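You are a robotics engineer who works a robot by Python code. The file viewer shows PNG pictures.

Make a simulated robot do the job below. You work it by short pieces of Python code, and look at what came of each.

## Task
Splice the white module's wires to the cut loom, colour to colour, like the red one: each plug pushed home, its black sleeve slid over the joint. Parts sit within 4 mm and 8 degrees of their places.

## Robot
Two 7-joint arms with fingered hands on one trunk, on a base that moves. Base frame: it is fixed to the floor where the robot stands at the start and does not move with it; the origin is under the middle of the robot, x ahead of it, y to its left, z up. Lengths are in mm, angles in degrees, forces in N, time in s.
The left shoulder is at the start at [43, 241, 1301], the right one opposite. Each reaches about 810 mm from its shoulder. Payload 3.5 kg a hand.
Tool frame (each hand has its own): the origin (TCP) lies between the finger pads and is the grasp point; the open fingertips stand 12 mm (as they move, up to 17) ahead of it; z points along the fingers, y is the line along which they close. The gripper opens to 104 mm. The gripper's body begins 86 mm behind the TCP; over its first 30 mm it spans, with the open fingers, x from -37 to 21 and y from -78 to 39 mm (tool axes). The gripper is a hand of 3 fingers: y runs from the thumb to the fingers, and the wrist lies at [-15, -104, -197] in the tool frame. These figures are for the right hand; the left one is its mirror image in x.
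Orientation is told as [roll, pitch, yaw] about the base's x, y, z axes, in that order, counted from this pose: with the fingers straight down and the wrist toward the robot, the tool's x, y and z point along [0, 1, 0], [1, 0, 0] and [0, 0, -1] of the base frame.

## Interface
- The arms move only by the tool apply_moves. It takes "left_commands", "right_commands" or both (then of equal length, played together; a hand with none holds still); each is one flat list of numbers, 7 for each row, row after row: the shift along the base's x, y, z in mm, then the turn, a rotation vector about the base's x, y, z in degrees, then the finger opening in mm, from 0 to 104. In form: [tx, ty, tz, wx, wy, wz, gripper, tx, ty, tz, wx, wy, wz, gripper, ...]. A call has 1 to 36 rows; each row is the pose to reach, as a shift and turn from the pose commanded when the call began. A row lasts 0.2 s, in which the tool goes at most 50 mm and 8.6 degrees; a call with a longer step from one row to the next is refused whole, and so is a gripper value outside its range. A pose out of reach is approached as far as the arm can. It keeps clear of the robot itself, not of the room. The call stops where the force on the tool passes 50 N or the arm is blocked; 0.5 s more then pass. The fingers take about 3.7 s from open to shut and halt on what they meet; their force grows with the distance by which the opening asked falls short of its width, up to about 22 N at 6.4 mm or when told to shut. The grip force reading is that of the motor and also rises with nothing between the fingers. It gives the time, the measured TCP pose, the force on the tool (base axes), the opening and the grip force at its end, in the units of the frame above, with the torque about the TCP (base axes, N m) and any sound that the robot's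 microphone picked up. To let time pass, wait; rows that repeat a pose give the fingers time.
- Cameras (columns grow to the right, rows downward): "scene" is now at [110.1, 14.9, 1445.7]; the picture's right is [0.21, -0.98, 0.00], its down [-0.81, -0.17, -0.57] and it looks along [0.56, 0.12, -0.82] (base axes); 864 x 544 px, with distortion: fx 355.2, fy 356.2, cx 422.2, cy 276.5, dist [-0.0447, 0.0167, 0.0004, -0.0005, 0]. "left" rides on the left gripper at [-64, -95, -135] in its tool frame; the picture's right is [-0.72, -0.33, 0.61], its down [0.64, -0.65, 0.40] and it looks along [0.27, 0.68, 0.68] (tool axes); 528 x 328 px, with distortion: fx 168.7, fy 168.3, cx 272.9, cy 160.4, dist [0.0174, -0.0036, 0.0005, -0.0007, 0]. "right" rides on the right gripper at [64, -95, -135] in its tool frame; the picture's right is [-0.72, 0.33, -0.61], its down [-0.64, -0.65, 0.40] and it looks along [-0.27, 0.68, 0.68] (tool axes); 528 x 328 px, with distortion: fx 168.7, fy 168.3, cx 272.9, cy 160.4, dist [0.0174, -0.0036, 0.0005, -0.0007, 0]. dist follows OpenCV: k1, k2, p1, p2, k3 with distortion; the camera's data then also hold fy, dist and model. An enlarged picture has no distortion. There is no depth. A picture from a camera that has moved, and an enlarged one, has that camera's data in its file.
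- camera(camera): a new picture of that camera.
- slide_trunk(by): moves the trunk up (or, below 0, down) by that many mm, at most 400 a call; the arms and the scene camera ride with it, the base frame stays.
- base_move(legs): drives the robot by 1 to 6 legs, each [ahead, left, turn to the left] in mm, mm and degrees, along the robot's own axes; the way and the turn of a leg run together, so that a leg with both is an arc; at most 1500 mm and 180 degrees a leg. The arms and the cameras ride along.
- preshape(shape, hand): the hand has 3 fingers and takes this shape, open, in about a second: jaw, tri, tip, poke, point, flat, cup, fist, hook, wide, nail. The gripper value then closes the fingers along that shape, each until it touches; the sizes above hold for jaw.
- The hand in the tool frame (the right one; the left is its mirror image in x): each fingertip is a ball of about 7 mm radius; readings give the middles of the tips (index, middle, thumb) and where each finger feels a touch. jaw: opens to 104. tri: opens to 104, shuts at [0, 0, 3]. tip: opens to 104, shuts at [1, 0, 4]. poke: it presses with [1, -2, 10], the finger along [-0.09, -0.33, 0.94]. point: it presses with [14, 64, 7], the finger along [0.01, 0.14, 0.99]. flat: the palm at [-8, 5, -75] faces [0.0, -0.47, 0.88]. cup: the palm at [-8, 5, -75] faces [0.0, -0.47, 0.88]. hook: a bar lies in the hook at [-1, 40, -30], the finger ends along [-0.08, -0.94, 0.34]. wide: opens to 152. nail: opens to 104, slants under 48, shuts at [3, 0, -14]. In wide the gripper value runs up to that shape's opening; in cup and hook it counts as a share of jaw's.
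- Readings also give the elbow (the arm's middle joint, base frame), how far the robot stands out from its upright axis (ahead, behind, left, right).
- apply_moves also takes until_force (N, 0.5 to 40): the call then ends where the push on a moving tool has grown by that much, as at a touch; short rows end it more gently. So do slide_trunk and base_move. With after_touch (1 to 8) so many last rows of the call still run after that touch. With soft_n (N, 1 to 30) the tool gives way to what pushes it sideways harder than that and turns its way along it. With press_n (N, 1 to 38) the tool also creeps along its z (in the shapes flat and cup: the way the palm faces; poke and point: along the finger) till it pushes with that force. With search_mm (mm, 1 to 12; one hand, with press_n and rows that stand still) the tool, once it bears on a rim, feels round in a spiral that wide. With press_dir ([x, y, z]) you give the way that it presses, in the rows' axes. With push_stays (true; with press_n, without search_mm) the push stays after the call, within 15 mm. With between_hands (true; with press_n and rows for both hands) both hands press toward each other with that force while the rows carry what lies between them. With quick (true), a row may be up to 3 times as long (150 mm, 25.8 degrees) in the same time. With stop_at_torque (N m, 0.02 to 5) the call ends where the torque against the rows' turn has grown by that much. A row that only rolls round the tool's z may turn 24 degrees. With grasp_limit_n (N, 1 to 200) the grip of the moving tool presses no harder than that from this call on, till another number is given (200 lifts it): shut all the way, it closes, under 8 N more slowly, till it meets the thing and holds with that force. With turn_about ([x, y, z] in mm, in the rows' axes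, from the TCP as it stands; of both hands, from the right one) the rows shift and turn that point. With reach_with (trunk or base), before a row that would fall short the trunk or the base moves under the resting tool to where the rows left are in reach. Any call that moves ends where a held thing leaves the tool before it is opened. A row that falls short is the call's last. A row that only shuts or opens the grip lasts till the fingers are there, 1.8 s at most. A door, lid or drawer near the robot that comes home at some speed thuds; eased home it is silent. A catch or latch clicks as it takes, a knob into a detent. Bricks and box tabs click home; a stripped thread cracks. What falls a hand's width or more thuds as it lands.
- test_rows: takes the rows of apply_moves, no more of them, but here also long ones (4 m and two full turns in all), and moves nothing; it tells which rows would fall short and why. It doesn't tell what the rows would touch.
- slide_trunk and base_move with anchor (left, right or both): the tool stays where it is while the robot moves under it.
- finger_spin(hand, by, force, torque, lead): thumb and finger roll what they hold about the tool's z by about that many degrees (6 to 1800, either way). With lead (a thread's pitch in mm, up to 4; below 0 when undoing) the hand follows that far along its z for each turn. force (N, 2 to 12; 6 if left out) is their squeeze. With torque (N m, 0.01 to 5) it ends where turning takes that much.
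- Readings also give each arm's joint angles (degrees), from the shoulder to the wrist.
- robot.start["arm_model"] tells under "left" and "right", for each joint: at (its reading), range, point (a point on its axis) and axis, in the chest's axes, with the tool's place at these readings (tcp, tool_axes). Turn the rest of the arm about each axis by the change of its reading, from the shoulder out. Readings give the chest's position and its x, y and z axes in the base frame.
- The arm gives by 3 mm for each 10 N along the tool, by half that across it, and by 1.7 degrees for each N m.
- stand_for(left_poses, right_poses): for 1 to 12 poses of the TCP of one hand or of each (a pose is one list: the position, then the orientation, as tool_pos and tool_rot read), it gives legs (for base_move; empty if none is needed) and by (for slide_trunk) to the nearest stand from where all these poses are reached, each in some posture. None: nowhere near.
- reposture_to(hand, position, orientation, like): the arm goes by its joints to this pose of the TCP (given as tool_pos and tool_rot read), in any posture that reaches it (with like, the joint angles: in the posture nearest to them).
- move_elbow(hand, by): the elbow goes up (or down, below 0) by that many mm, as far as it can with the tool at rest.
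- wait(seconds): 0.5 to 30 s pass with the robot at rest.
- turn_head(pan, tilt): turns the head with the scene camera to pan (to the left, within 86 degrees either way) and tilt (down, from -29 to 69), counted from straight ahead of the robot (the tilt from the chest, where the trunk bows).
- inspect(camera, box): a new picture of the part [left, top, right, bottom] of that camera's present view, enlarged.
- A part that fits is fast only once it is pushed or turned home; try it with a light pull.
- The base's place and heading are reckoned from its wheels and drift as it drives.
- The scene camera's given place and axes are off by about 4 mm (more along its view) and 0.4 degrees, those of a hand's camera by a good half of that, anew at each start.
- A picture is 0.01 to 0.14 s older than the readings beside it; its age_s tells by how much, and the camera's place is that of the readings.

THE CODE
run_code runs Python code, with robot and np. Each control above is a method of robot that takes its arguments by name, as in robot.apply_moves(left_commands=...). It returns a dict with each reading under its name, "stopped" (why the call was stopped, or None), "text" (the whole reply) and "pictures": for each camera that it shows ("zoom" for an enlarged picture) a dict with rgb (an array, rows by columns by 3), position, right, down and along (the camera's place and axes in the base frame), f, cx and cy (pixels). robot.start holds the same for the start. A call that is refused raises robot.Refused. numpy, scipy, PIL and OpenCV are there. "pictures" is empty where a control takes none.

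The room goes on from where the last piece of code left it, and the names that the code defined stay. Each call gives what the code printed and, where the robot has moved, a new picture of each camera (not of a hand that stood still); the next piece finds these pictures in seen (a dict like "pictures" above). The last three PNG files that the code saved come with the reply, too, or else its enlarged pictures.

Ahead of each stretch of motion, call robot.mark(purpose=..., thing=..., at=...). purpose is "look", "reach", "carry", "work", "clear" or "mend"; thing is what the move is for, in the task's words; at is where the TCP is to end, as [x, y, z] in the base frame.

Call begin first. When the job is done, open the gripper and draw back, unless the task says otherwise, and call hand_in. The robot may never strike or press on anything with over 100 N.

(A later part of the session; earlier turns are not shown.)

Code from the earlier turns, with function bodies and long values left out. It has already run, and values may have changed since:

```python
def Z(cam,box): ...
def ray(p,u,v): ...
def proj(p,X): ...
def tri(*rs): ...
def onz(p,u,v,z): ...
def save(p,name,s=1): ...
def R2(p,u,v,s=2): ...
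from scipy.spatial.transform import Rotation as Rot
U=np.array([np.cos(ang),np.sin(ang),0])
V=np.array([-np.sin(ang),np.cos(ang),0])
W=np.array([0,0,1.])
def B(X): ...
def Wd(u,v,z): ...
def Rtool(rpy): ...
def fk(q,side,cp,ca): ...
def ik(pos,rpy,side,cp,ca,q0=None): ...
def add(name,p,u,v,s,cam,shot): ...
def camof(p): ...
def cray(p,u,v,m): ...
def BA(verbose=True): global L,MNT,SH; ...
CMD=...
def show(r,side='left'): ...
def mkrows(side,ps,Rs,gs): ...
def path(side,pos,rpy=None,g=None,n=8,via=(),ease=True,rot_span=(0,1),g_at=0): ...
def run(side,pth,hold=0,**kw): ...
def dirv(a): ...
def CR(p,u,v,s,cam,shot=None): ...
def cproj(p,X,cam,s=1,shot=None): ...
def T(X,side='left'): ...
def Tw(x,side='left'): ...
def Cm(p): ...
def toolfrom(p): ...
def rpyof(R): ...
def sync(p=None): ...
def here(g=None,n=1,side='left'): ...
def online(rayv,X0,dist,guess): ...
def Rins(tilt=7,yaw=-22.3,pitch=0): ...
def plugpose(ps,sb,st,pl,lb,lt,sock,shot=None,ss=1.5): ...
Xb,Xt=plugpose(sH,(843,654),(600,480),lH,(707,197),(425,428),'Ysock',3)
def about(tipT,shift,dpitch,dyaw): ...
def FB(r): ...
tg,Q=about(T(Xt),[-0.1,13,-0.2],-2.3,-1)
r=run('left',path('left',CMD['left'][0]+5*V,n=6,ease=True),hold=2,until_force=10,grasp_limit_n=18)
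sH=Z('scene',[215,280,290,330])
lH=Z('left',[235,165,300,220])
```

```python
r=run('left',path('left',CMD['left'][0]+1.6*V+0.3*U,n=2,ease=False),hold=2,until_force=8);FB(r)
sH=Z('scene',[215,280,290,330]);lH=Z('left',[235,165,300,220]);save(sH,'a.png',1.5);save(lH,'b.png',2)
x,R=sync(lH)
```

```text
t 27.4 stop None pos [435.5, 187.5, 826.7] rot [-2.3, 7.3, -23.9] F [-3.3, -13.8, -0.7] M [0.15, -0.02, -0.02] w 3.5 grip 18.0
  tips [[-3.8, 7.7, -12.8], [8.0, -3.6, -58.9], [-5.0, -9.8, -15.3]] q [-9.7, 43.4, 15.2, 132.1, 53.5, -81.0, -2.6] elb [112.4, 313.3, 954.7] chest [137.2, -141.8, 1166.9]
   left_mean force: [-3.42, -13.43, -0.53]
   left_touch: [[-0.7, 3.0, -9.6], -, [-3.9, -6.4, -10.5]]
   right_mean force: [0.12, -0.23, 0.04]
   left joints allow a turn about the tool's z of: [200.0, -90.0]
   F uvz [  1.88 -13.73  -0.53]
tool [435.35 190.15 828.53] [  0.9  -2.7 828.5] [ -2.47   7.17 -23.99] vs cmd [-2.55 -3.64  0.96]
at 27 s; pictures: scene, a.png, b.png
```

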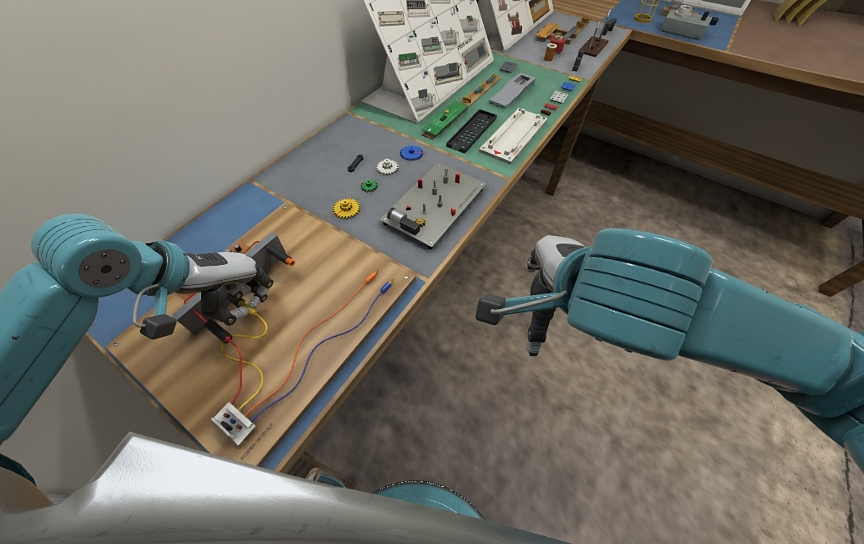

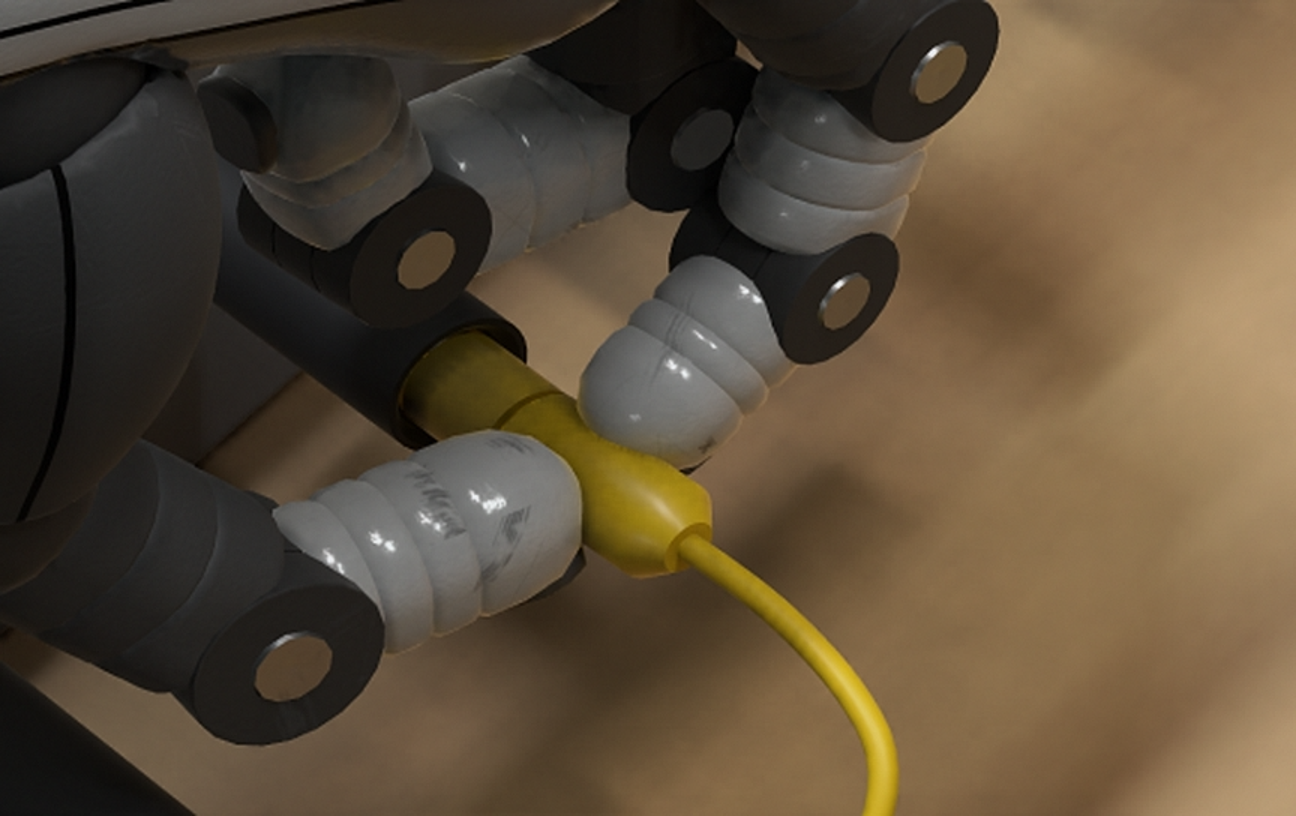

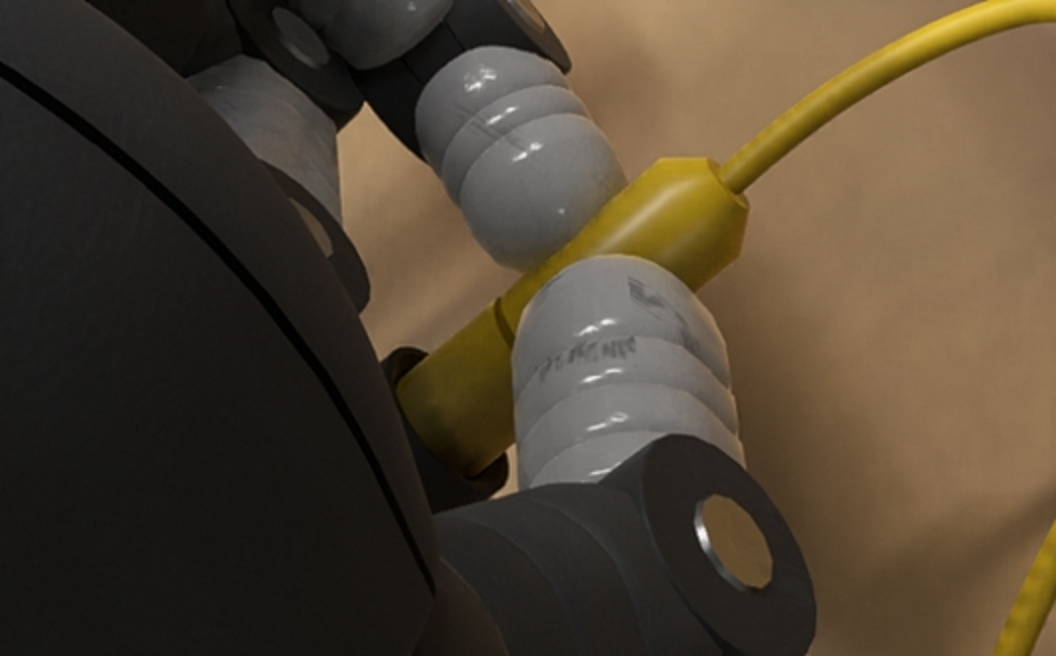

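```python
r=run('left',path('left',CMD['left'][0]-6.0*V,n=4),hold=2);FB(r)
sH=Z('scene',[215,280,290,330]);save(sH,'a.png',1.5)
sK=Z('scene',[350,260,420,305]);save(sK,'b.png',1)
for n in ('screw','Oback','Otip','Bback','Btip'): print(n,cproj(sK,L[n],'scene',1,2))
x,R=sync()
```

```text
t 28.7 stop None pos [435.2, 187.2, 826.8] rot [-2.2, 7.2, -23.7] F [0.5, -3.0, 0.3] M [0.04, -0.01, -0.03] w 3.4 grip 17.8
  tips [[-3.8, 7.7, -12.8], [8.0, -3.6, -58.9], [-3.6, -10.3, -15.0]] q [-9.5, 42.3, 15.3, 132.6, 52.5, -81.9, -2.7] elb [114.9, 307.4, 950.2] chest [136.4, -140.9, 1167.4]
   left_mean force: [0.14, -3.23, -0.01]
   left_touch: [[-1.4, 3.2, -10.1], -, [-3.2, -6.8, -11.5]]
   right_mean force: [0.08, 0.06, -0.19]
   left joints allow a turn about the tool's z of: [210.0, -90.0]
   F uvz [ 1.34 -2.94 -0.01]
screw [693.78 206.57]
Oback [207.9  268.64]
Otip [353.77 123.97]
Bback [395.38 390.61]
Btip [534.05 236.8 ]
tool [435.19 190.18 827.28] [  0.8  -2.7 827.3] [ -2.25   7.01 -23.78] vs cmd [-0.44  1.95 -0.29]
at 29 s; pictures: scene, a.png, b.png
```

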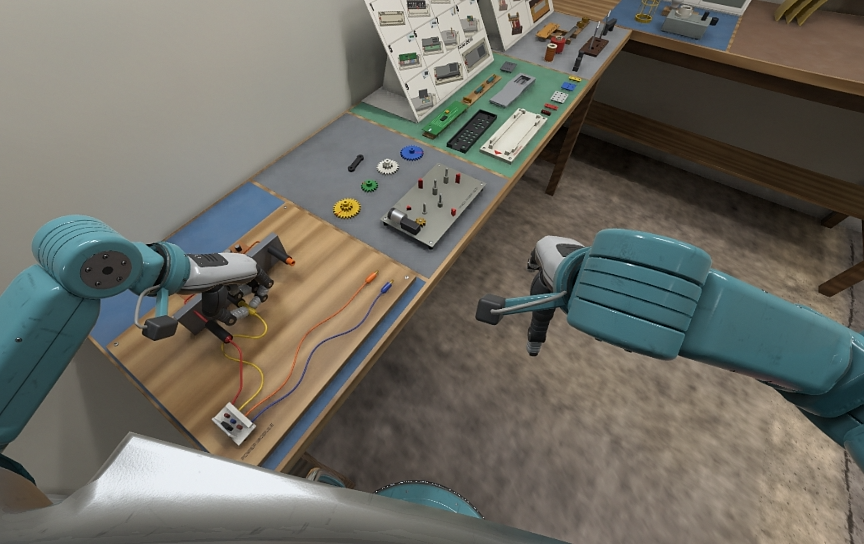

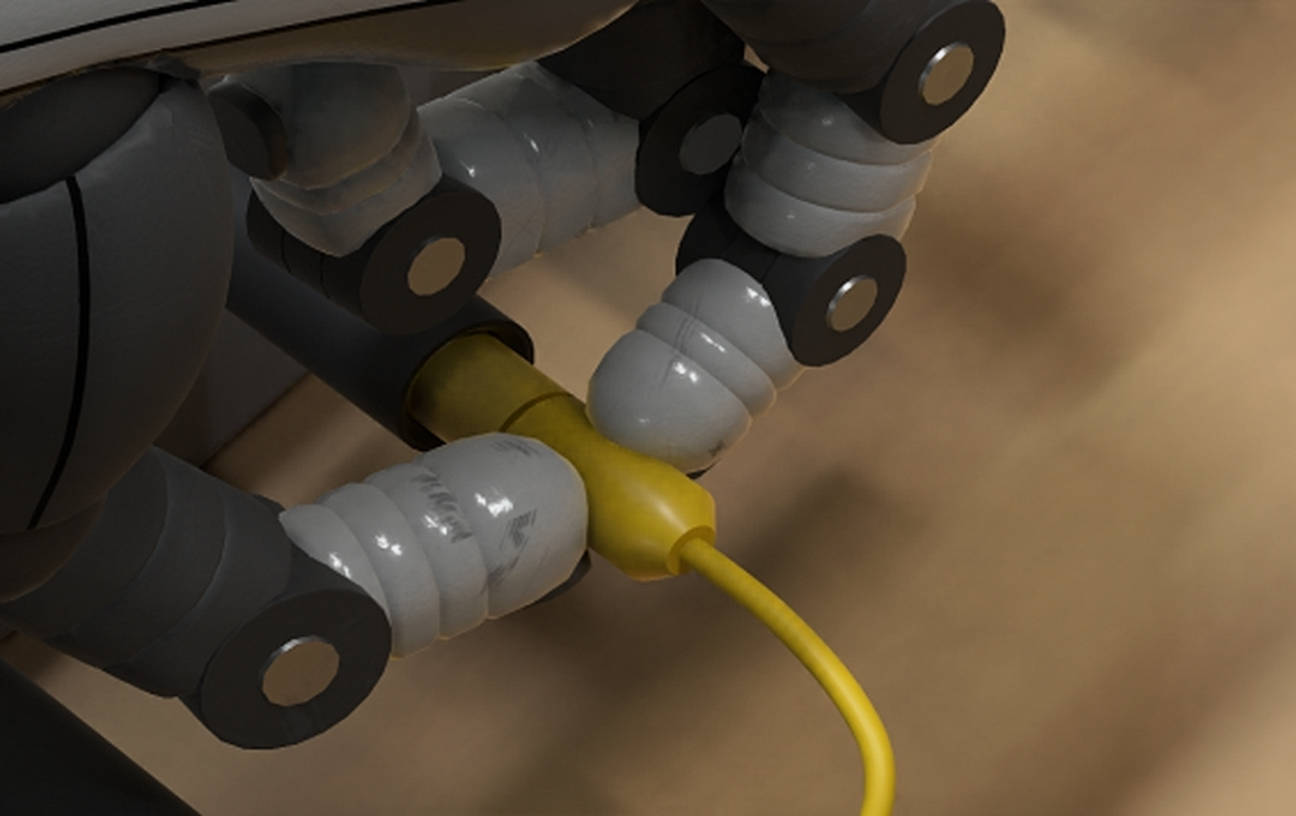

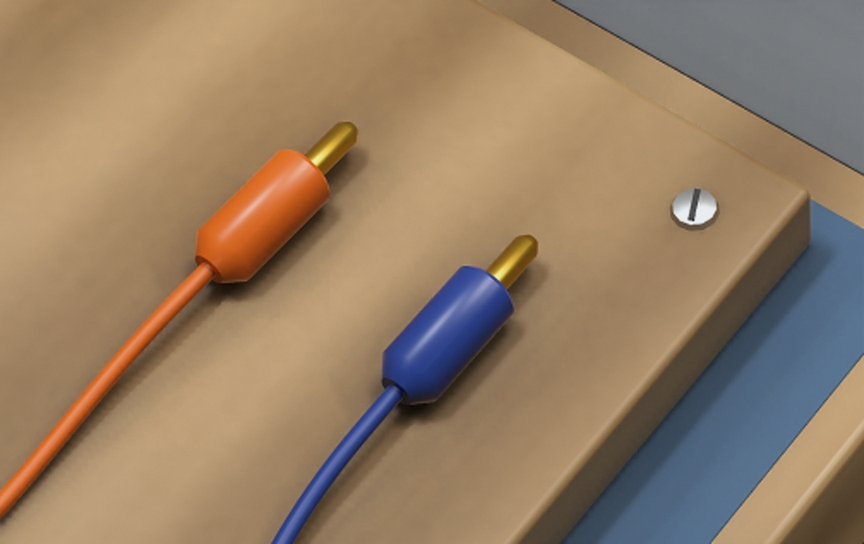

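```python
r=run('left',path('left',CMD['left'][0]-3.3*V,n=3),hold=2);FB(r)
sH=Z('scene',[215,280,290,330]);save(sH,'a.png',1.5)
x,R=sync()
```

```text
t 29.8 stop None pos [434.6, 185.8, 827.2] rot [-2.2, 7.2, -23.5] F [1.4, 2.5, 0.3] M [-0.02, 0.0, 0.02] w 3.4 grip 18.6
  tips [[-3.8, 7.7, -12.8], [8.0, -3.6, -58.9], [-3.0, -10.9, -15.4]] q [-9.5, 42.2, 15.1, 132.9, 52.3, -82.0, -2.4] elb [112.0, 310.5, 948.2] chest [136.5, -140.4, 1167.4]
   left_mean force: [0.48, 1.78, -0.15]
   left_touch: [[-1.2, 2.7, -10.0], -, [-2.0, -5.1, -12.8]]
   right_mean force: [-0.22, 0.45, 0.07]
   left joints allow a turn about the tool's z of: [210.0, -90.0]
   F uvz [-0.22  1.83 -0.15]
tool [434.34 187.97 827.33] [  0.8  -5.1 827.3] [ -2.31   7.07 -23.68] vs cmd [-0.05  2.8  -0.24]
at 30 s; pictures: scene, a.png
```

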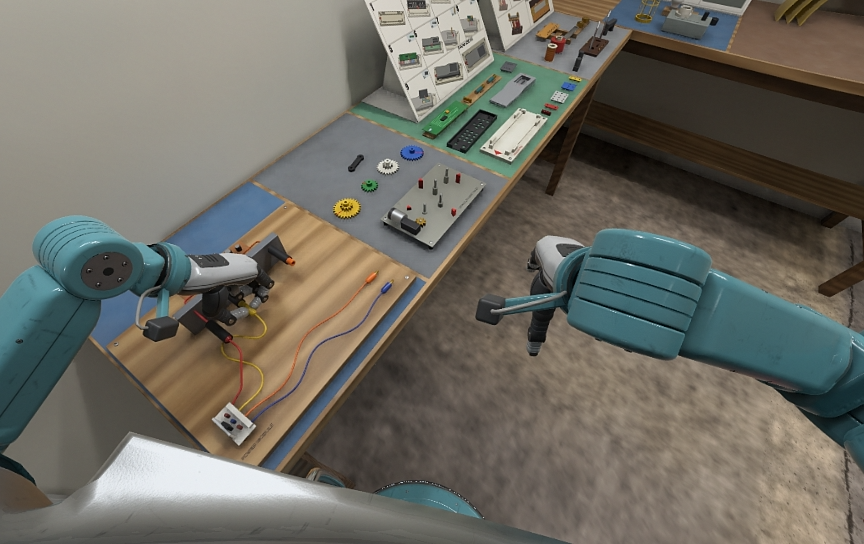

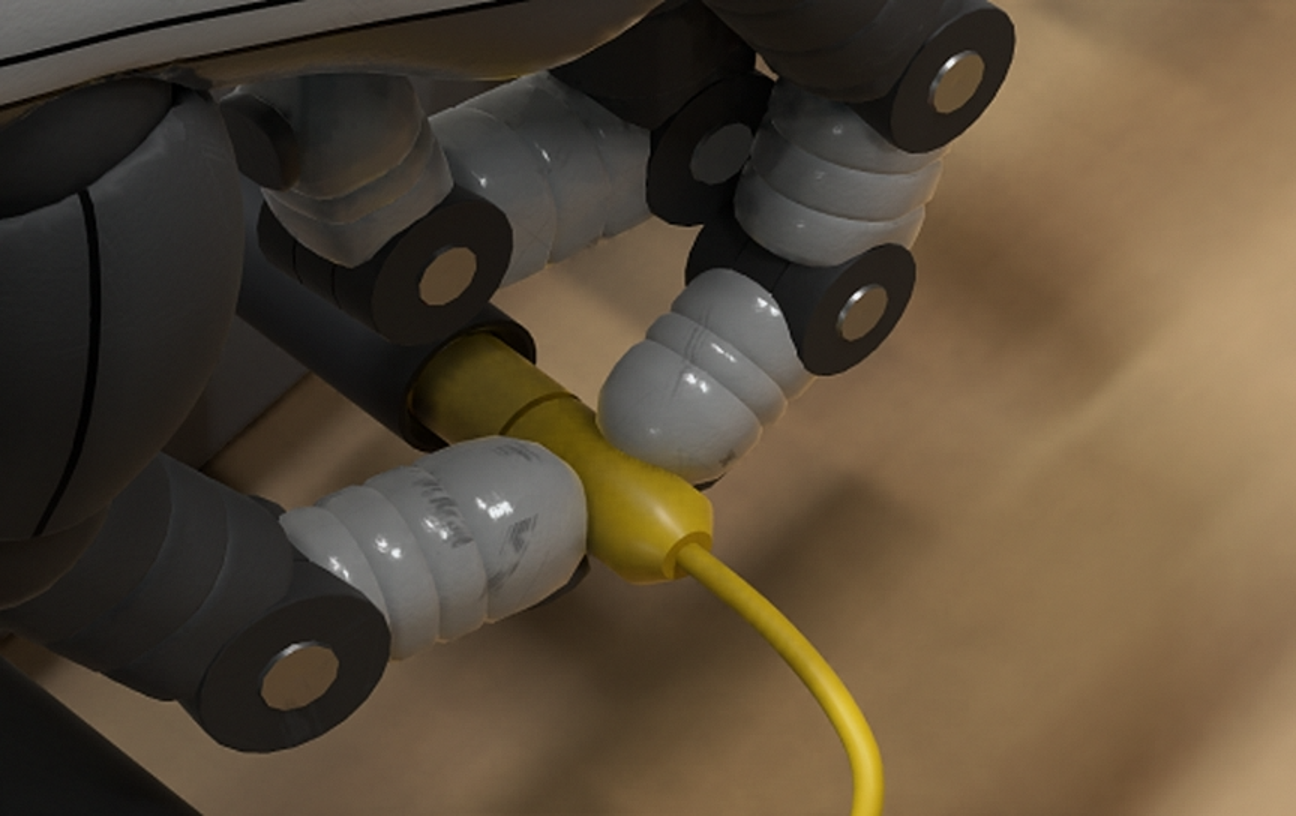

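```python
CMD['left'][0]=CMD['left'][0]+[0,0.8,0]
robot.mark(purpose='clear',thing='yellow plug',at=[float(a) for a in CMD['left'][0]+[0,0,25]])
r=run('left',here(15.5,1))
d=L['Btip']-L['Bback'];aB=np.degrees(np.arctan2(d[1],d[0]));print(aB)
Rb=Rot.from_rotvec(np.radians(6.5)*dirv(aB)).as_matrix()@Rtool([0,0,aB-90]);print(Rb@[0,-38,-22])
gB=L['Bback']+11*dirv(aB)-Rb@np.array([-2.8,-1.0,-10.3]);print(gB)
p0=CMD['left'][0]
pth=path('left',gB+[0,0,16],Rb,n=20,via=[p0+[0,0,50],p0+[0,0,50]-40*V,gB+[0,0,80]],rot_span=(.15,.95))
t=robot.test_rows(left_commands=mkrows('left',*pth));print(t['text'])
if 'every row' in t['text'] and r['left_width']>13:
    robot.mark(purpose='reach',thing='blue plug',at=[float(a) for a in gB])
    r=run('left',pth)
    sH=Z('scene',[345,250,420,305]);lH=Z('left',[240,160,305,215]);save(sH,'a.png');save(lH,'b.png',2)
    x,R=sync(lH)
    for n in ('Bback','Btip','Oback'): print(n,cproj(lH,L[n],'left',2),T(L[n]))
    sF2=Z('scene',[215,260,305,335]);save(sF2,'c.png',1.5)
```

```text
t 31.3 stop None pos [433.6, 186.0, 827.0] rot [-2.2, 7.2, -23.5] F [0.4, -0.4, 0.9] M [0.02, -0.04, 0.0] w 16.3 grip 0.0
  tips [[-2.8, 15.0, -13.6], [8.3, -3.2, -48.7], [-2.9, -16.2, -14.9]] q [-9.6, 42.2, 15.0, 133.0, 52.2, -82.0, -2.3] elb [112.0, 310.5, 948.2] chest [136.4, -140.7, 1167.4]
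   left_mean force: [0.32, 0.8, 0.31]
   right_mean force: [-0.2, -0.11, 0.04]
   left joints allow a turn about the tool's z of: [210.0, -90.0]
-22.866393844730972
[13.7  32.49 26.16]
[542.17   0.44 789.82]
every row is in reach
left fingertips at the last pose, as now bent (base frame): [[533.0, -14.0, 817.0], [550.0, -4.0, 853.0], [545.0, 15.0, 822.0]]
t 35.6 stop None pos [542.0, 0.5, 804.6] rot [-0.2, 6.3, -112.9] F [-0.4, -0.3, -0.2] M [0.02, 0.01, -0.01] w 16.3 grip 0.0
  tips [[-2.8, 15.0, -13.6], [9.4, -4.4, -47.2], [-2.9, -16.2, -14.9]] q [48.3, 24.8, -38.8, 87.8, 72.4, -97.0, -72.0] elb [353.8, 213.4, 961.7] chest [136.3, -140.6, 1167.5]
   left joints allow a turn about the tool's z of: [130.0, -160.0]
tool [542.48   0.97 805.46] [ 171.4 -137.7  805.5] [  -0.29    6.44 -113.  ] vs cmd [ 0.31  0.52 -0.36]
Bback [736.75 307.28] [-13.8    0.81   5.6 ]
Btip [476.82 518.14] [17.98  0.84  5.84]
Oback [937.05 670.36] [-13.04 -33.66   9.55]
at 36 s; pictures: scene, left, a.png, b.png, c.png
```

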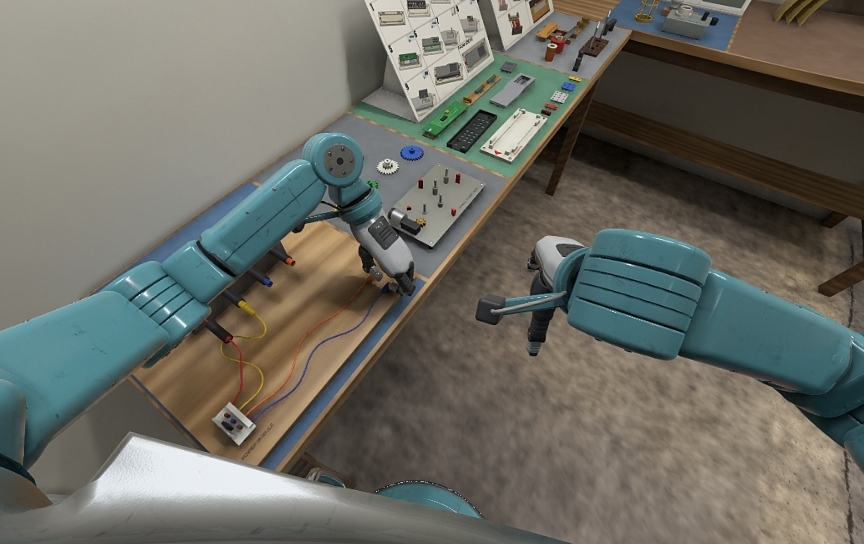

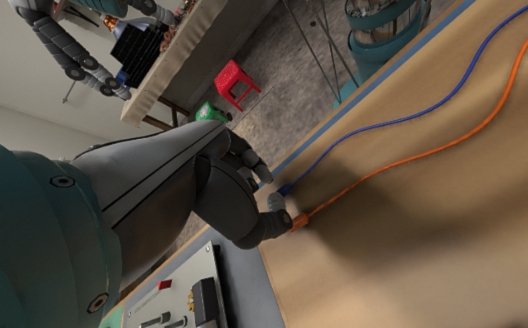

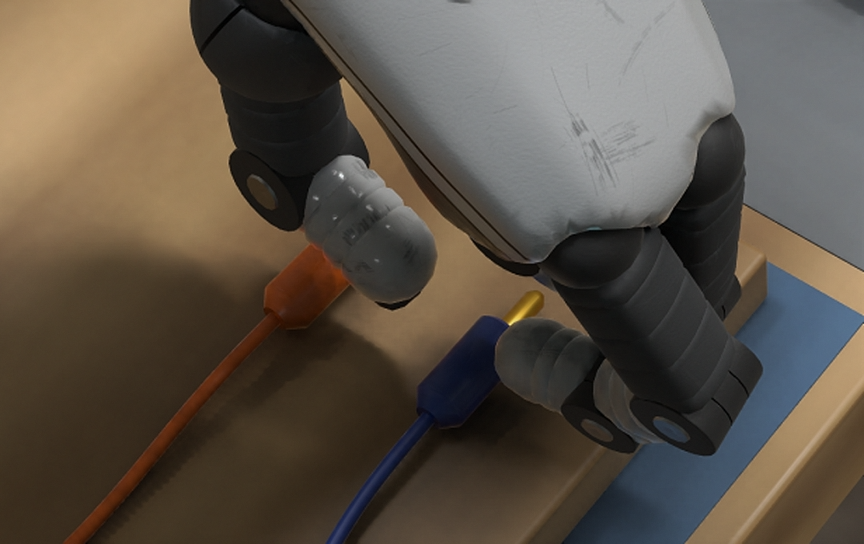

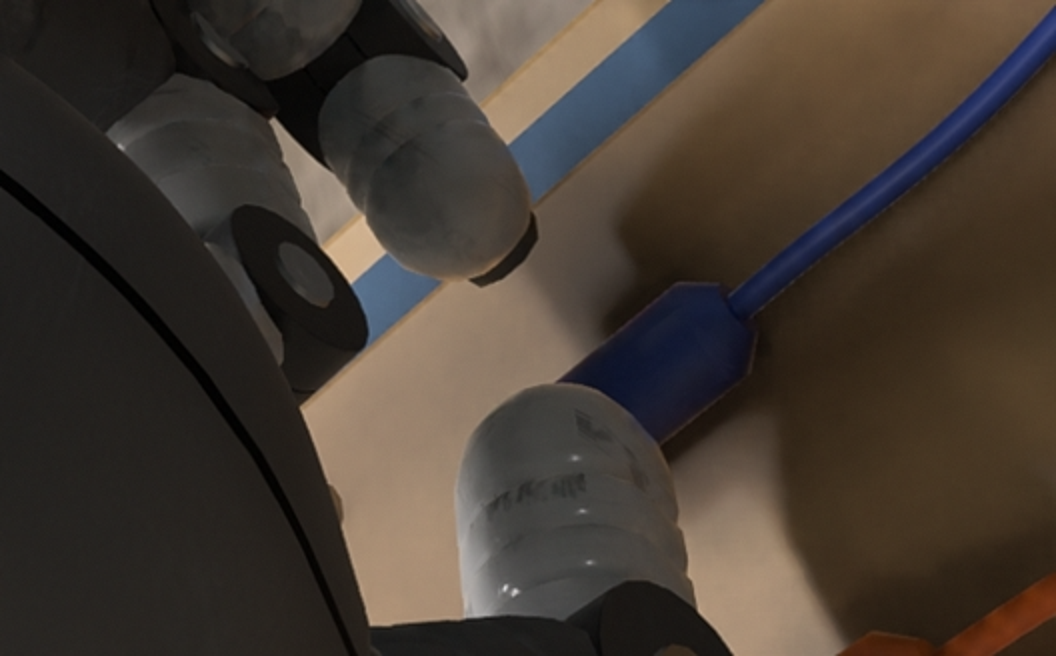

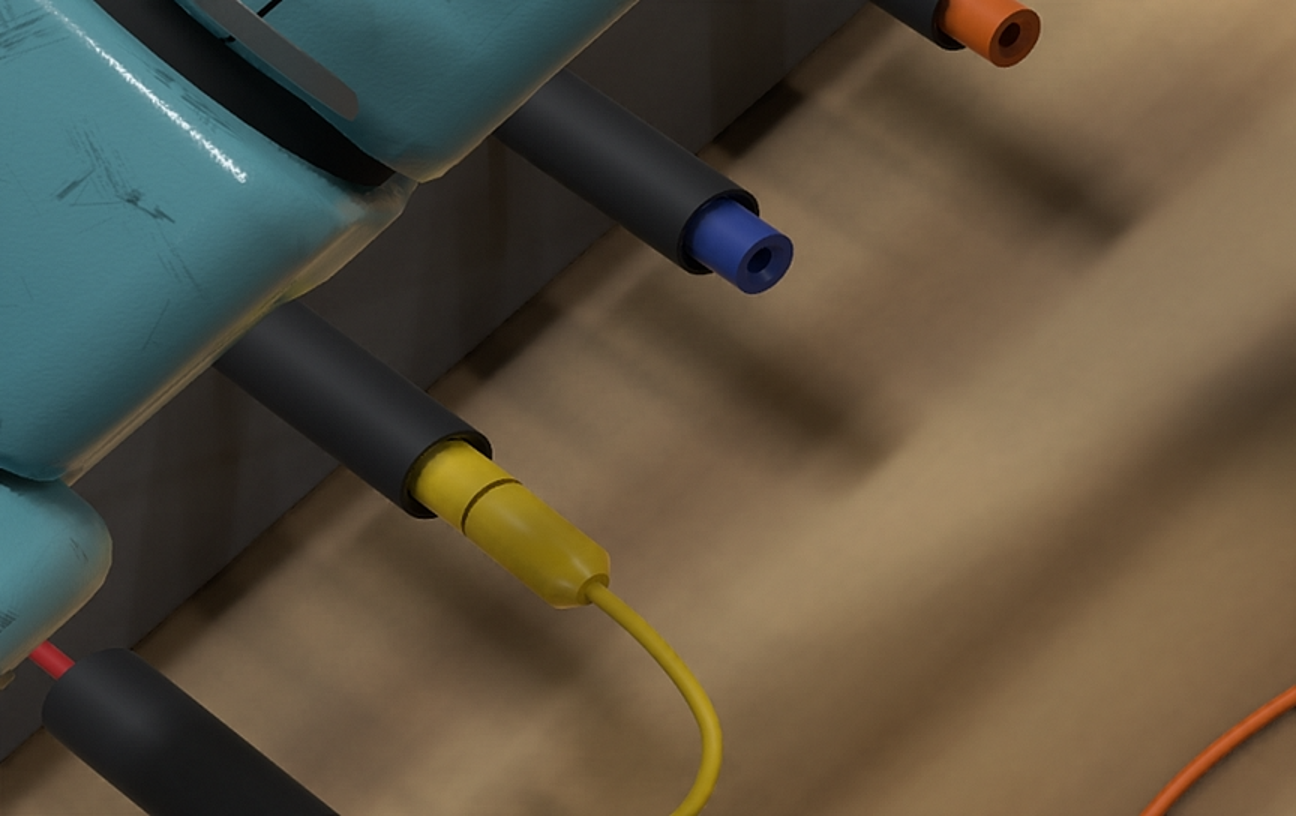

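```python
r=run('left',path('left',gB+[0,0,1.0]-0.3*V,n=4))
r=run('left',here(None,5),press_n=3);FB(r)
sH=Z('scene',[345,250,420,305]);lH=Z('left',[240,160,305,215]);save(sH,'a.png');save(lH,'b.png',2)
x,R=sync(lH)
```

```text
t 36.8 stop None pos [542.7, -0.0, 789.6] rot [0.0, 6.4, -112.8] F [-0.1, 0.8, 0.7] M [0.01, 0.0, 0.01] w 16.3 grip 0.0
  tips [[-2.8, 15.0, -13.6], [9.4, -4.4, -47.2], [-2.9, -16.2, -14.9]] q [47.4, 24.5, -39.4, 86.1, 71.5, -95.4, -73.7] elb [348.0, 206.9, 956.0] chest [136.3, -140.7, 1167.5]
   left joints allow a turn about the tool's z of: [130.0, -150.0]
t 38.1 stop None pos [542.7, 0.5, 790.4] rot [0.0, 6.4, -112.8] F [0.2, -0.9, 3.4] M [-0.06, 0.07, 0.0] w 15.7 grip 0.1
  tips [[-2.8, 15.0, -13.6], [9.4, -4.4, -47.2], [-2.9, -16.2, -14.9]] q [47.3, 24.5, -39.4, 85.9, 71.5, -95.2, -73.9] elb [348.0, 206.9, 956.0] chest [136.2, -140.8, 1167.5]
   left_mean force: [-0.31, -0.08, 2.57]
   left_touch: [[-5.6, 19.4, -6.6], -, -]
   right_mean force: [-0.09, 0.05, 0.13]
   left joints allow a turn about the tool's z of: [130.0, -150.0]
   F uvz [-0.26 -0.19  2.57]
tool [542.84   0.65 789.64] [ 171.8 -137.8  789.6] [  -0.13    6.3  -113.02] vs cmd [ 0.78  0.49 -1.18]
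at 38 s; pictures: scene, left, a.png, b.png
```

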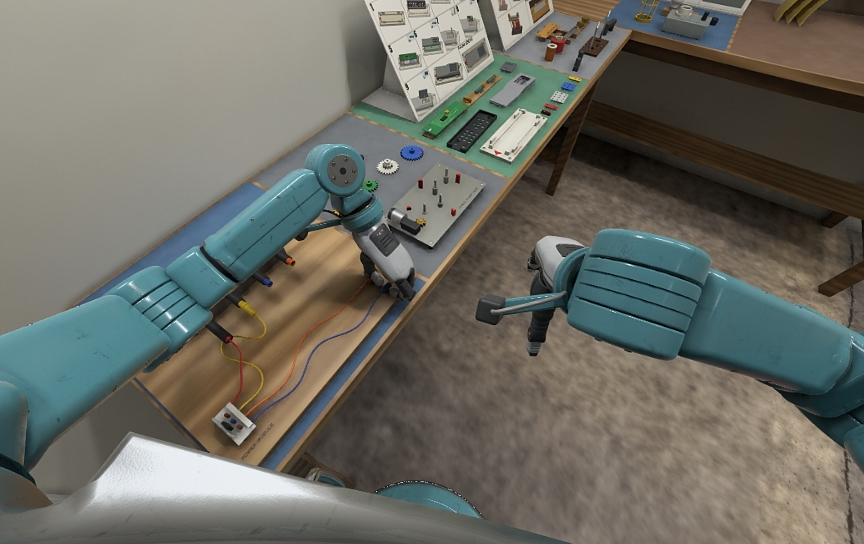

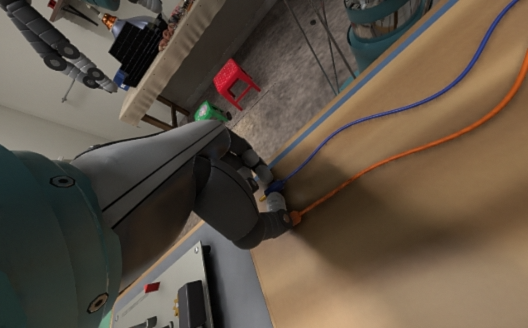

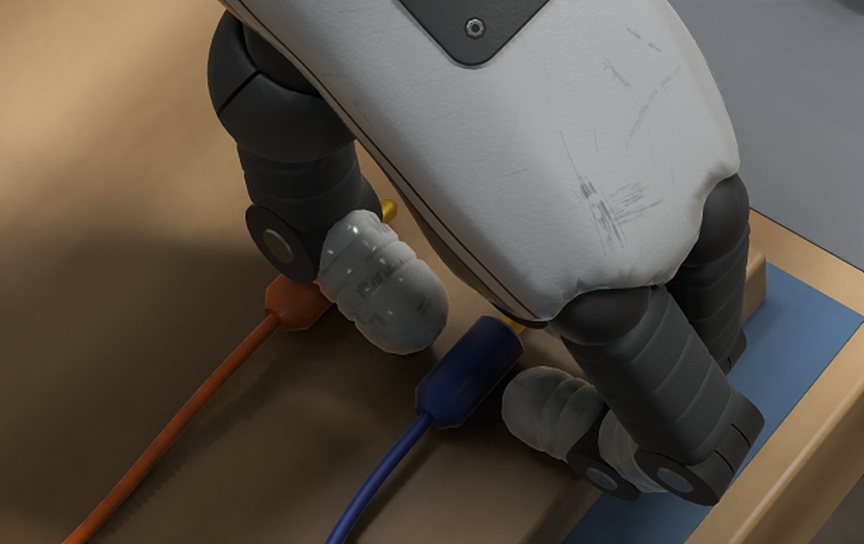

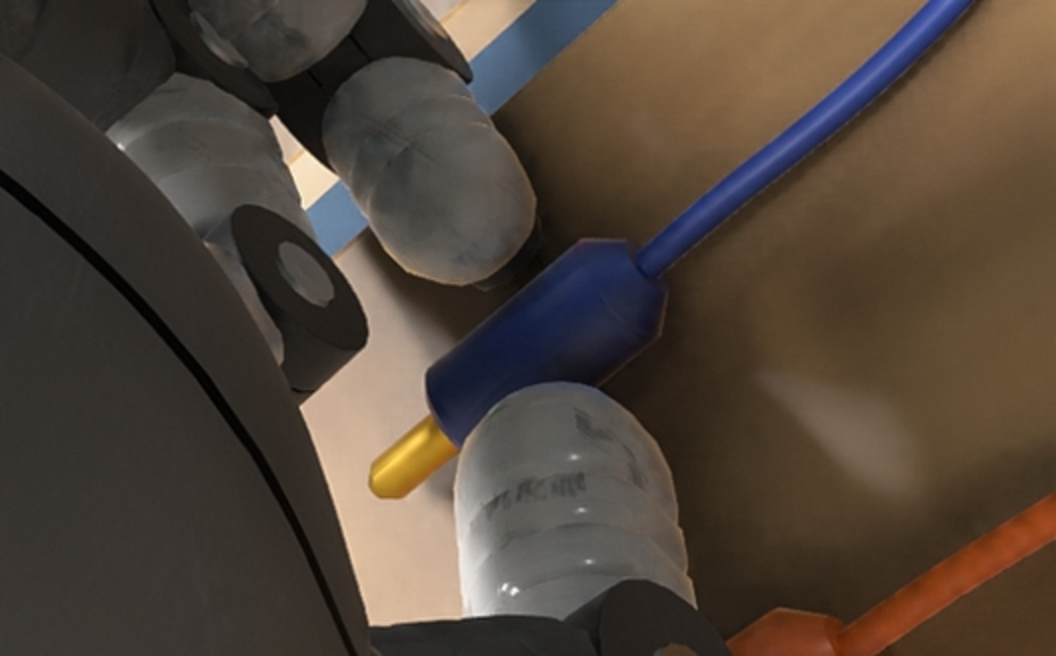

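```python
p0,Q0,_=CMD['left'];piv=np.array([-3,14,-6.5]);Q=Rot.from_rotvec(np.radians(-1.5)*dirv(aB)).as_matrix()@Q0
r=run('left',path('left',p0+Q0@piv-Q@piv,Q,g=0,n=2,ease=False),hold=6,press_n=3,grasp_limit_n=5);FB(r)
sH=Z('scene',[345,250,420,305]);lH=Z('left',[240,160,305,215]);save(sH,'a.png');save(lH,'b.png',2)
x,R=sync(lH)
```

```text
t 39.9 stop None pos [543.4, -0.1, 787.8] rot [-0.1, 5.1, -112.8] F [0.4, 0.1, 3.3] M [-0.02, 0.01, 0.0] w 5.6 grip 4.9
  tips [[-4.2, 8.3, -14.2], [8.5, -3.2, -55.1], [-2.8, -11.6, -15.7]] q [47.1, 24.5, -38.9, 85.2, 72.4, -95.1, -74.8] elb [347.4, 210.3, 955.5] chest [136.1, -140.7, 1167.6]
   left_mean force: [0.21, 0.12, 2.35]
   left_touch: [[-3.1, 5.8, -9.0], -, [-2.3, -6.4, -11.8]]
   right_mean force: [-0.21, 0.03, -0.18]
   left joints allow a turn about the tool's z of: [120.0, -150.0]
   F uvz [0.15 0.19 2.35]
tool [542.76   1.01 788.37] [ 171.6 -137.5  788.4] [  -0.25    5.04 -112.97] vs cmd [ 0.75  0.96 -2.07]
at 40 s; pictures: scene, left, a.png, b.png
```

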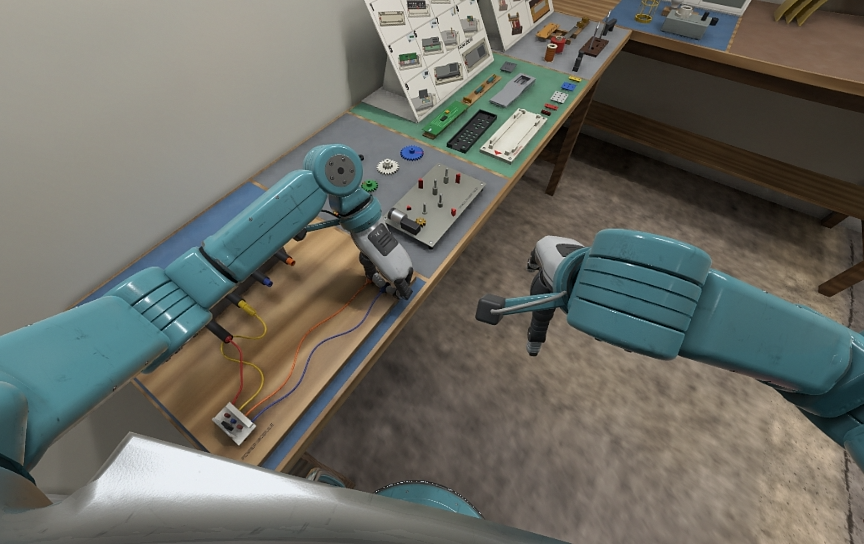

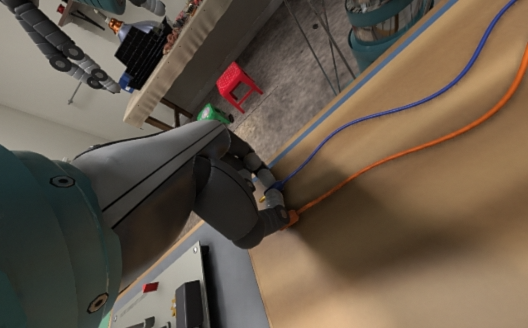

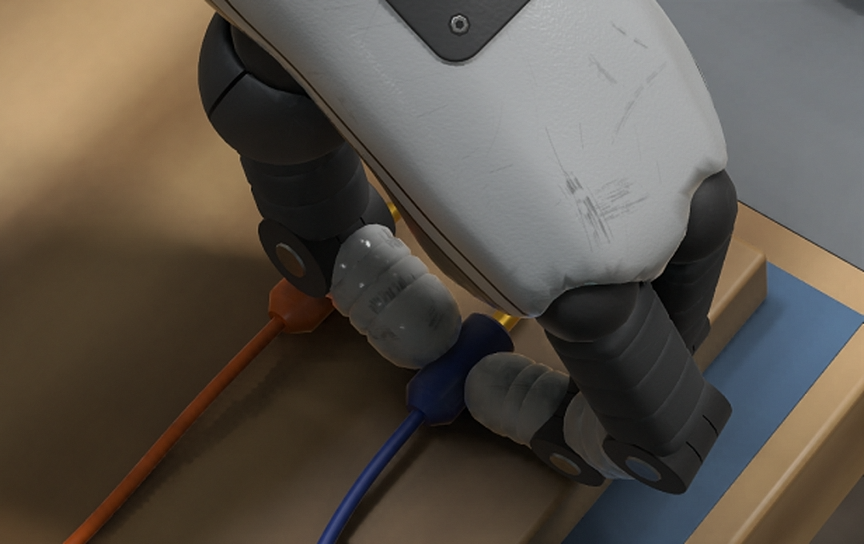

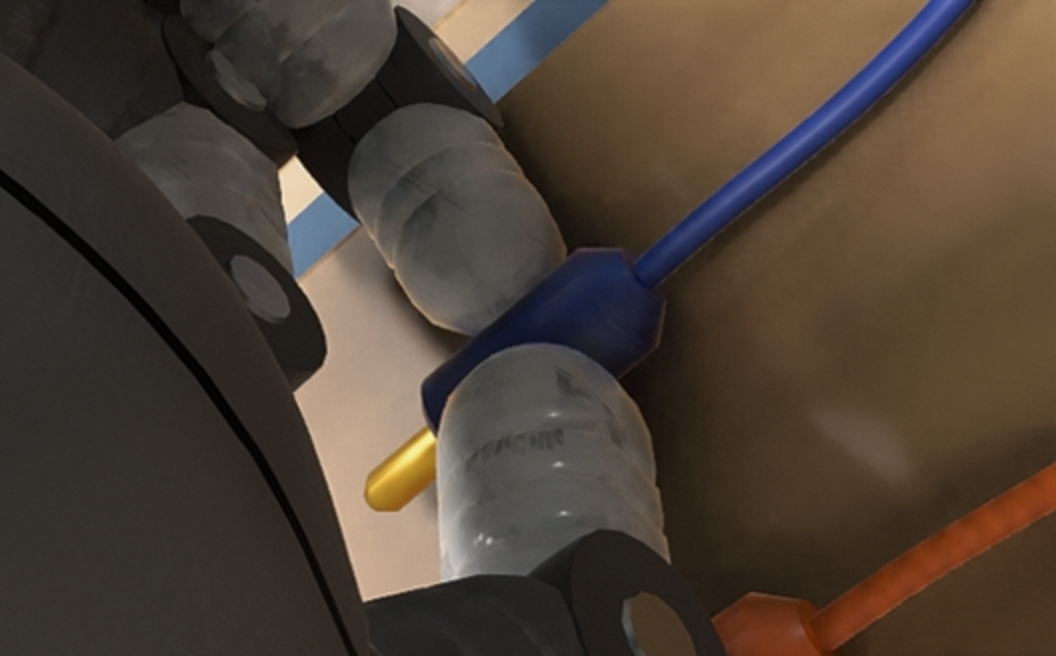

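```python
CMD['left'][0]=CMD['left'][0]+CMD['left'][1][:,2]*3.2
Rt=Rins(7,-23.0,-1.5)
tg=L['Bsock']-9*V-Rt@np.array([17,-1.3,-11.7]);print(tg,B(tg))
robot.mark(purpose='carry',thing='blue plug',at=[float(a) for a in tg])
r=run('left',path('left',CMD['left'][0]+[0,0,30],n=5))
if r['left_width']>3.5 and r['left_finger_force']>3 and not r['stopped']:
    pth=path('left',tg,Rt,n=18,via=[Wd(150,-130,865),Wd(52,-85,850)],rot_span=(0,.95))
    t=robot.test_rows(left_commands=mkrows('left',*pth));print(t['text'])
    if 'every row' in t['text']:
        r=run('left',pth,grasp_limit_n=12)
        sH=Z('scene',[237,258,312,308]);lH=Z('left',[235,165,300,220]);save(sH,'a.png',1.5);save(lH,'b.png',2)
        x,R=sync(lH);print(cproj(sH,L['Bsock'],'scene',1.5,2))
```

```text
[473.87 150.59 827.98] [ 51.5 -24.9 828. ]
t 41.3 stop None pos [542.5, 1.4, 816.9] rot [0.0, 5.1, -112.8] F [1.1, 0.9, -0.2] M [0.0, 0.02, -0.01] w 5.4 grip 5.5
  tips [[-4.2, 8.3, -14.2], [9.3, -2.4, -57.1], [-2.8, -11.6, -15.7]] q [49.0, 25.1, -37.8, 88.4, 74.2, -98.1, -71.4] elb [355.2, 214.3, 964.3] chest [136.3, -140.7, 1167.5]
   left_touch: [[-1.6, 3.4, -10.6], -, [-1.0, -6.1, -11.2]]
   left joints allow a turn about the tool's z of: [130.0, -170.0]
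every row is in reach
left fingertips at the last pose, as now bent (base frame): [[481.0, 144.0, 840.0], [483.0, 159.0, 884.0], [464.0, 152.0, 845.0]]
t 45.4 stop None pos [474.8, 149.6, 827.6] rot [-1.5, 6.9, -23.5] F [0.3, 0.3, -0.8] M [-0.03, -0.01, -0.01] w 4.1 grip 11.6
  tips [[-4.8, 8.6, -13.6], [9.4, -2.6, -58.8], [-4.2, -11.0, -14.4]] q [4.3, 45.5, -1.4, 129.6, 47.4, -81.4, 7.1] elb [167.8, 314.9, 953.0] chest [136.4, -140.7, 1167.3]
   left_touch: [[-2.3, 2.7, -9.6], -, [-3.6, -6.5, -10.8]]
   left joints allow a turn about the tool's z of: [210.0, -60.0]
tool [474.11 151.78 827.07] [ 51.3 -23.7 827.1] [ -1.73   6.9  -23.55] vs cmd [ 0.24  1.2  -0.9 ]
[577.07 426.17]
at 45 s; pictures: scene, left, a.png, b.png
```

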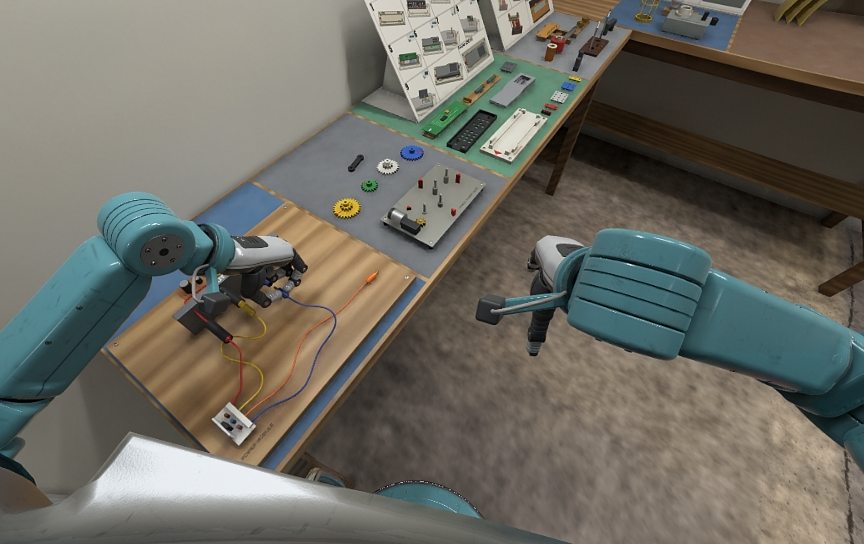

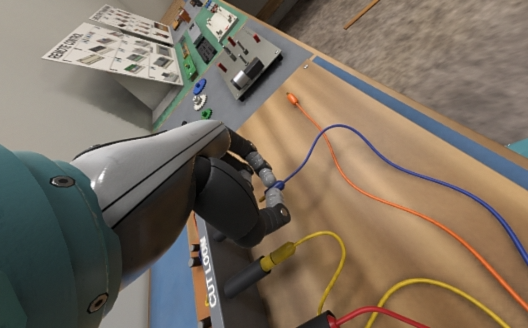

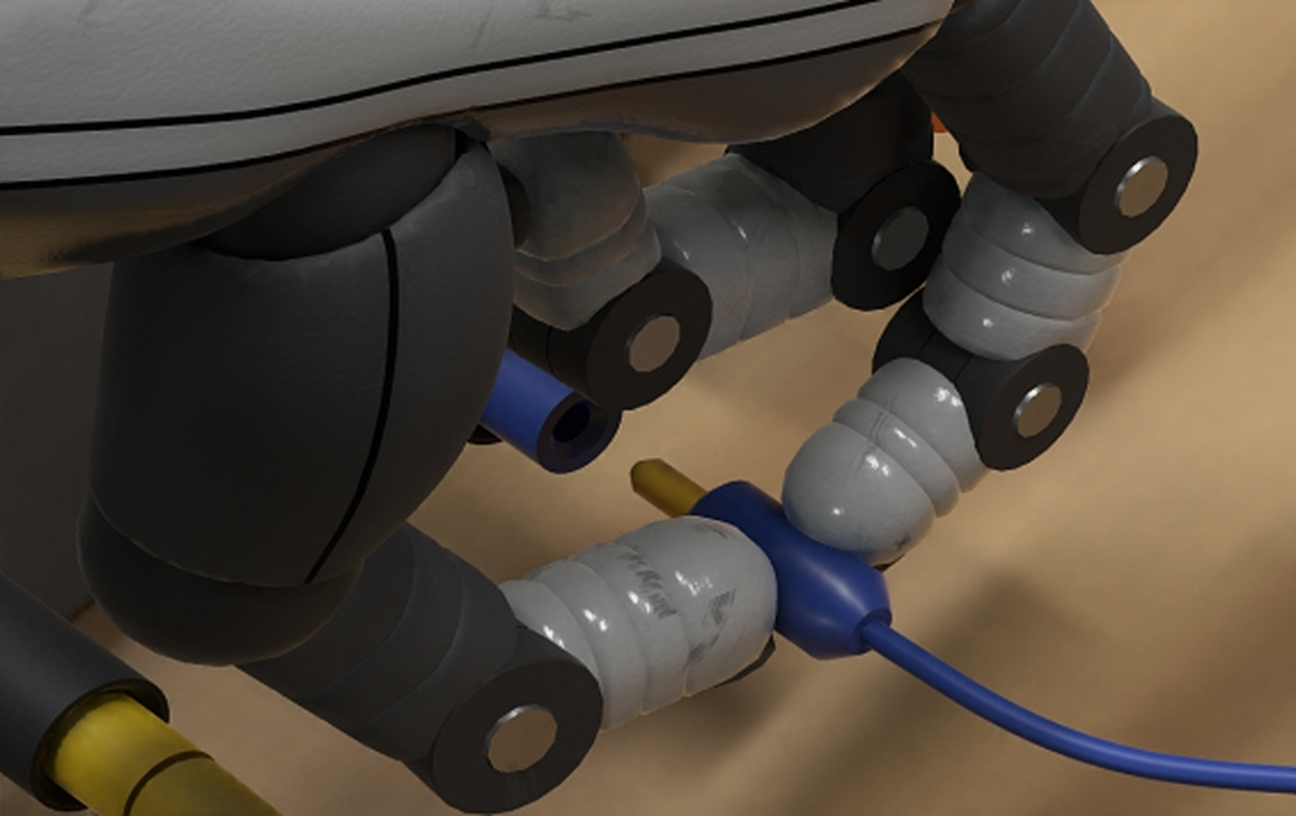

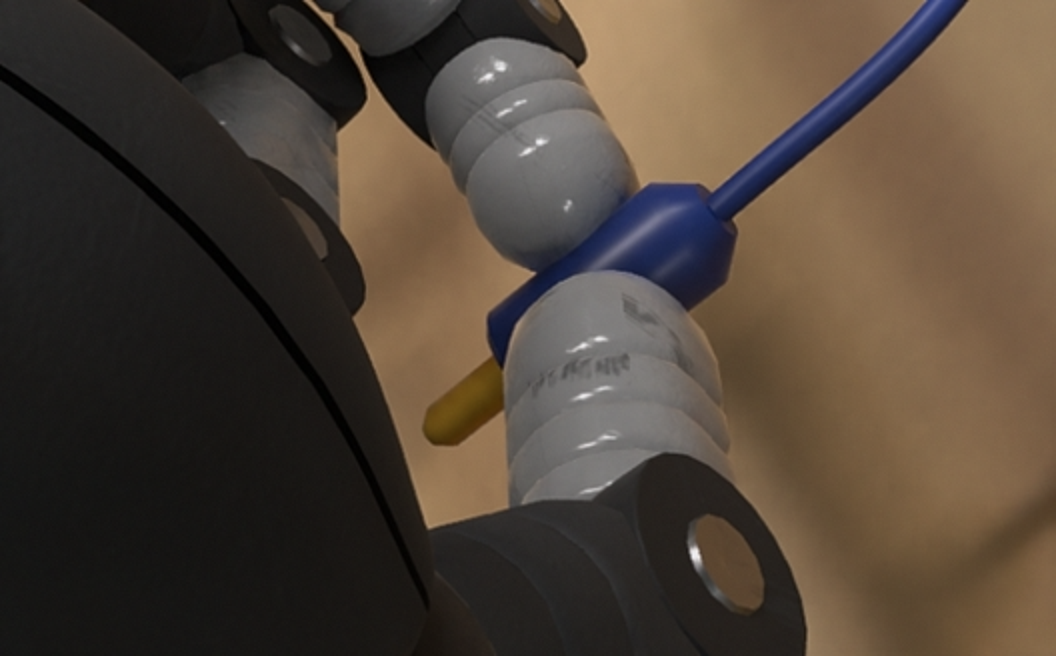

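```python
lI=Z('left',[270,55,340,110]);lJ=Z('left',[270,240,370,328])
save(lI,'a.png',2);save(lJ,'b.png',2)
print('screw',cproj(lI,L['screw'],'left',2),'Rback',cproj(lJ,L['Rback'],'left',2))
Xb,Xt=plugpose(sH,(872,632),(636,468),lH,(719,206),(431,435),'Bsock')
```

```text
screw [536.04 124.32] Rback [646.34 602.89]
back [  0.08 -39.38  -3.07] [0.3, 0.3] tip [ 0.12 -7.31 -1.87] [0.3, 0.3] len 32.09267829271966 yaw -0.06634582208250209 pitch 2.14288649821392
in tool [-14.51  -0.04  -8.76] [ 17.5   -0.95 -10.82]
at 45 s; pictures: a.png, b.png
```

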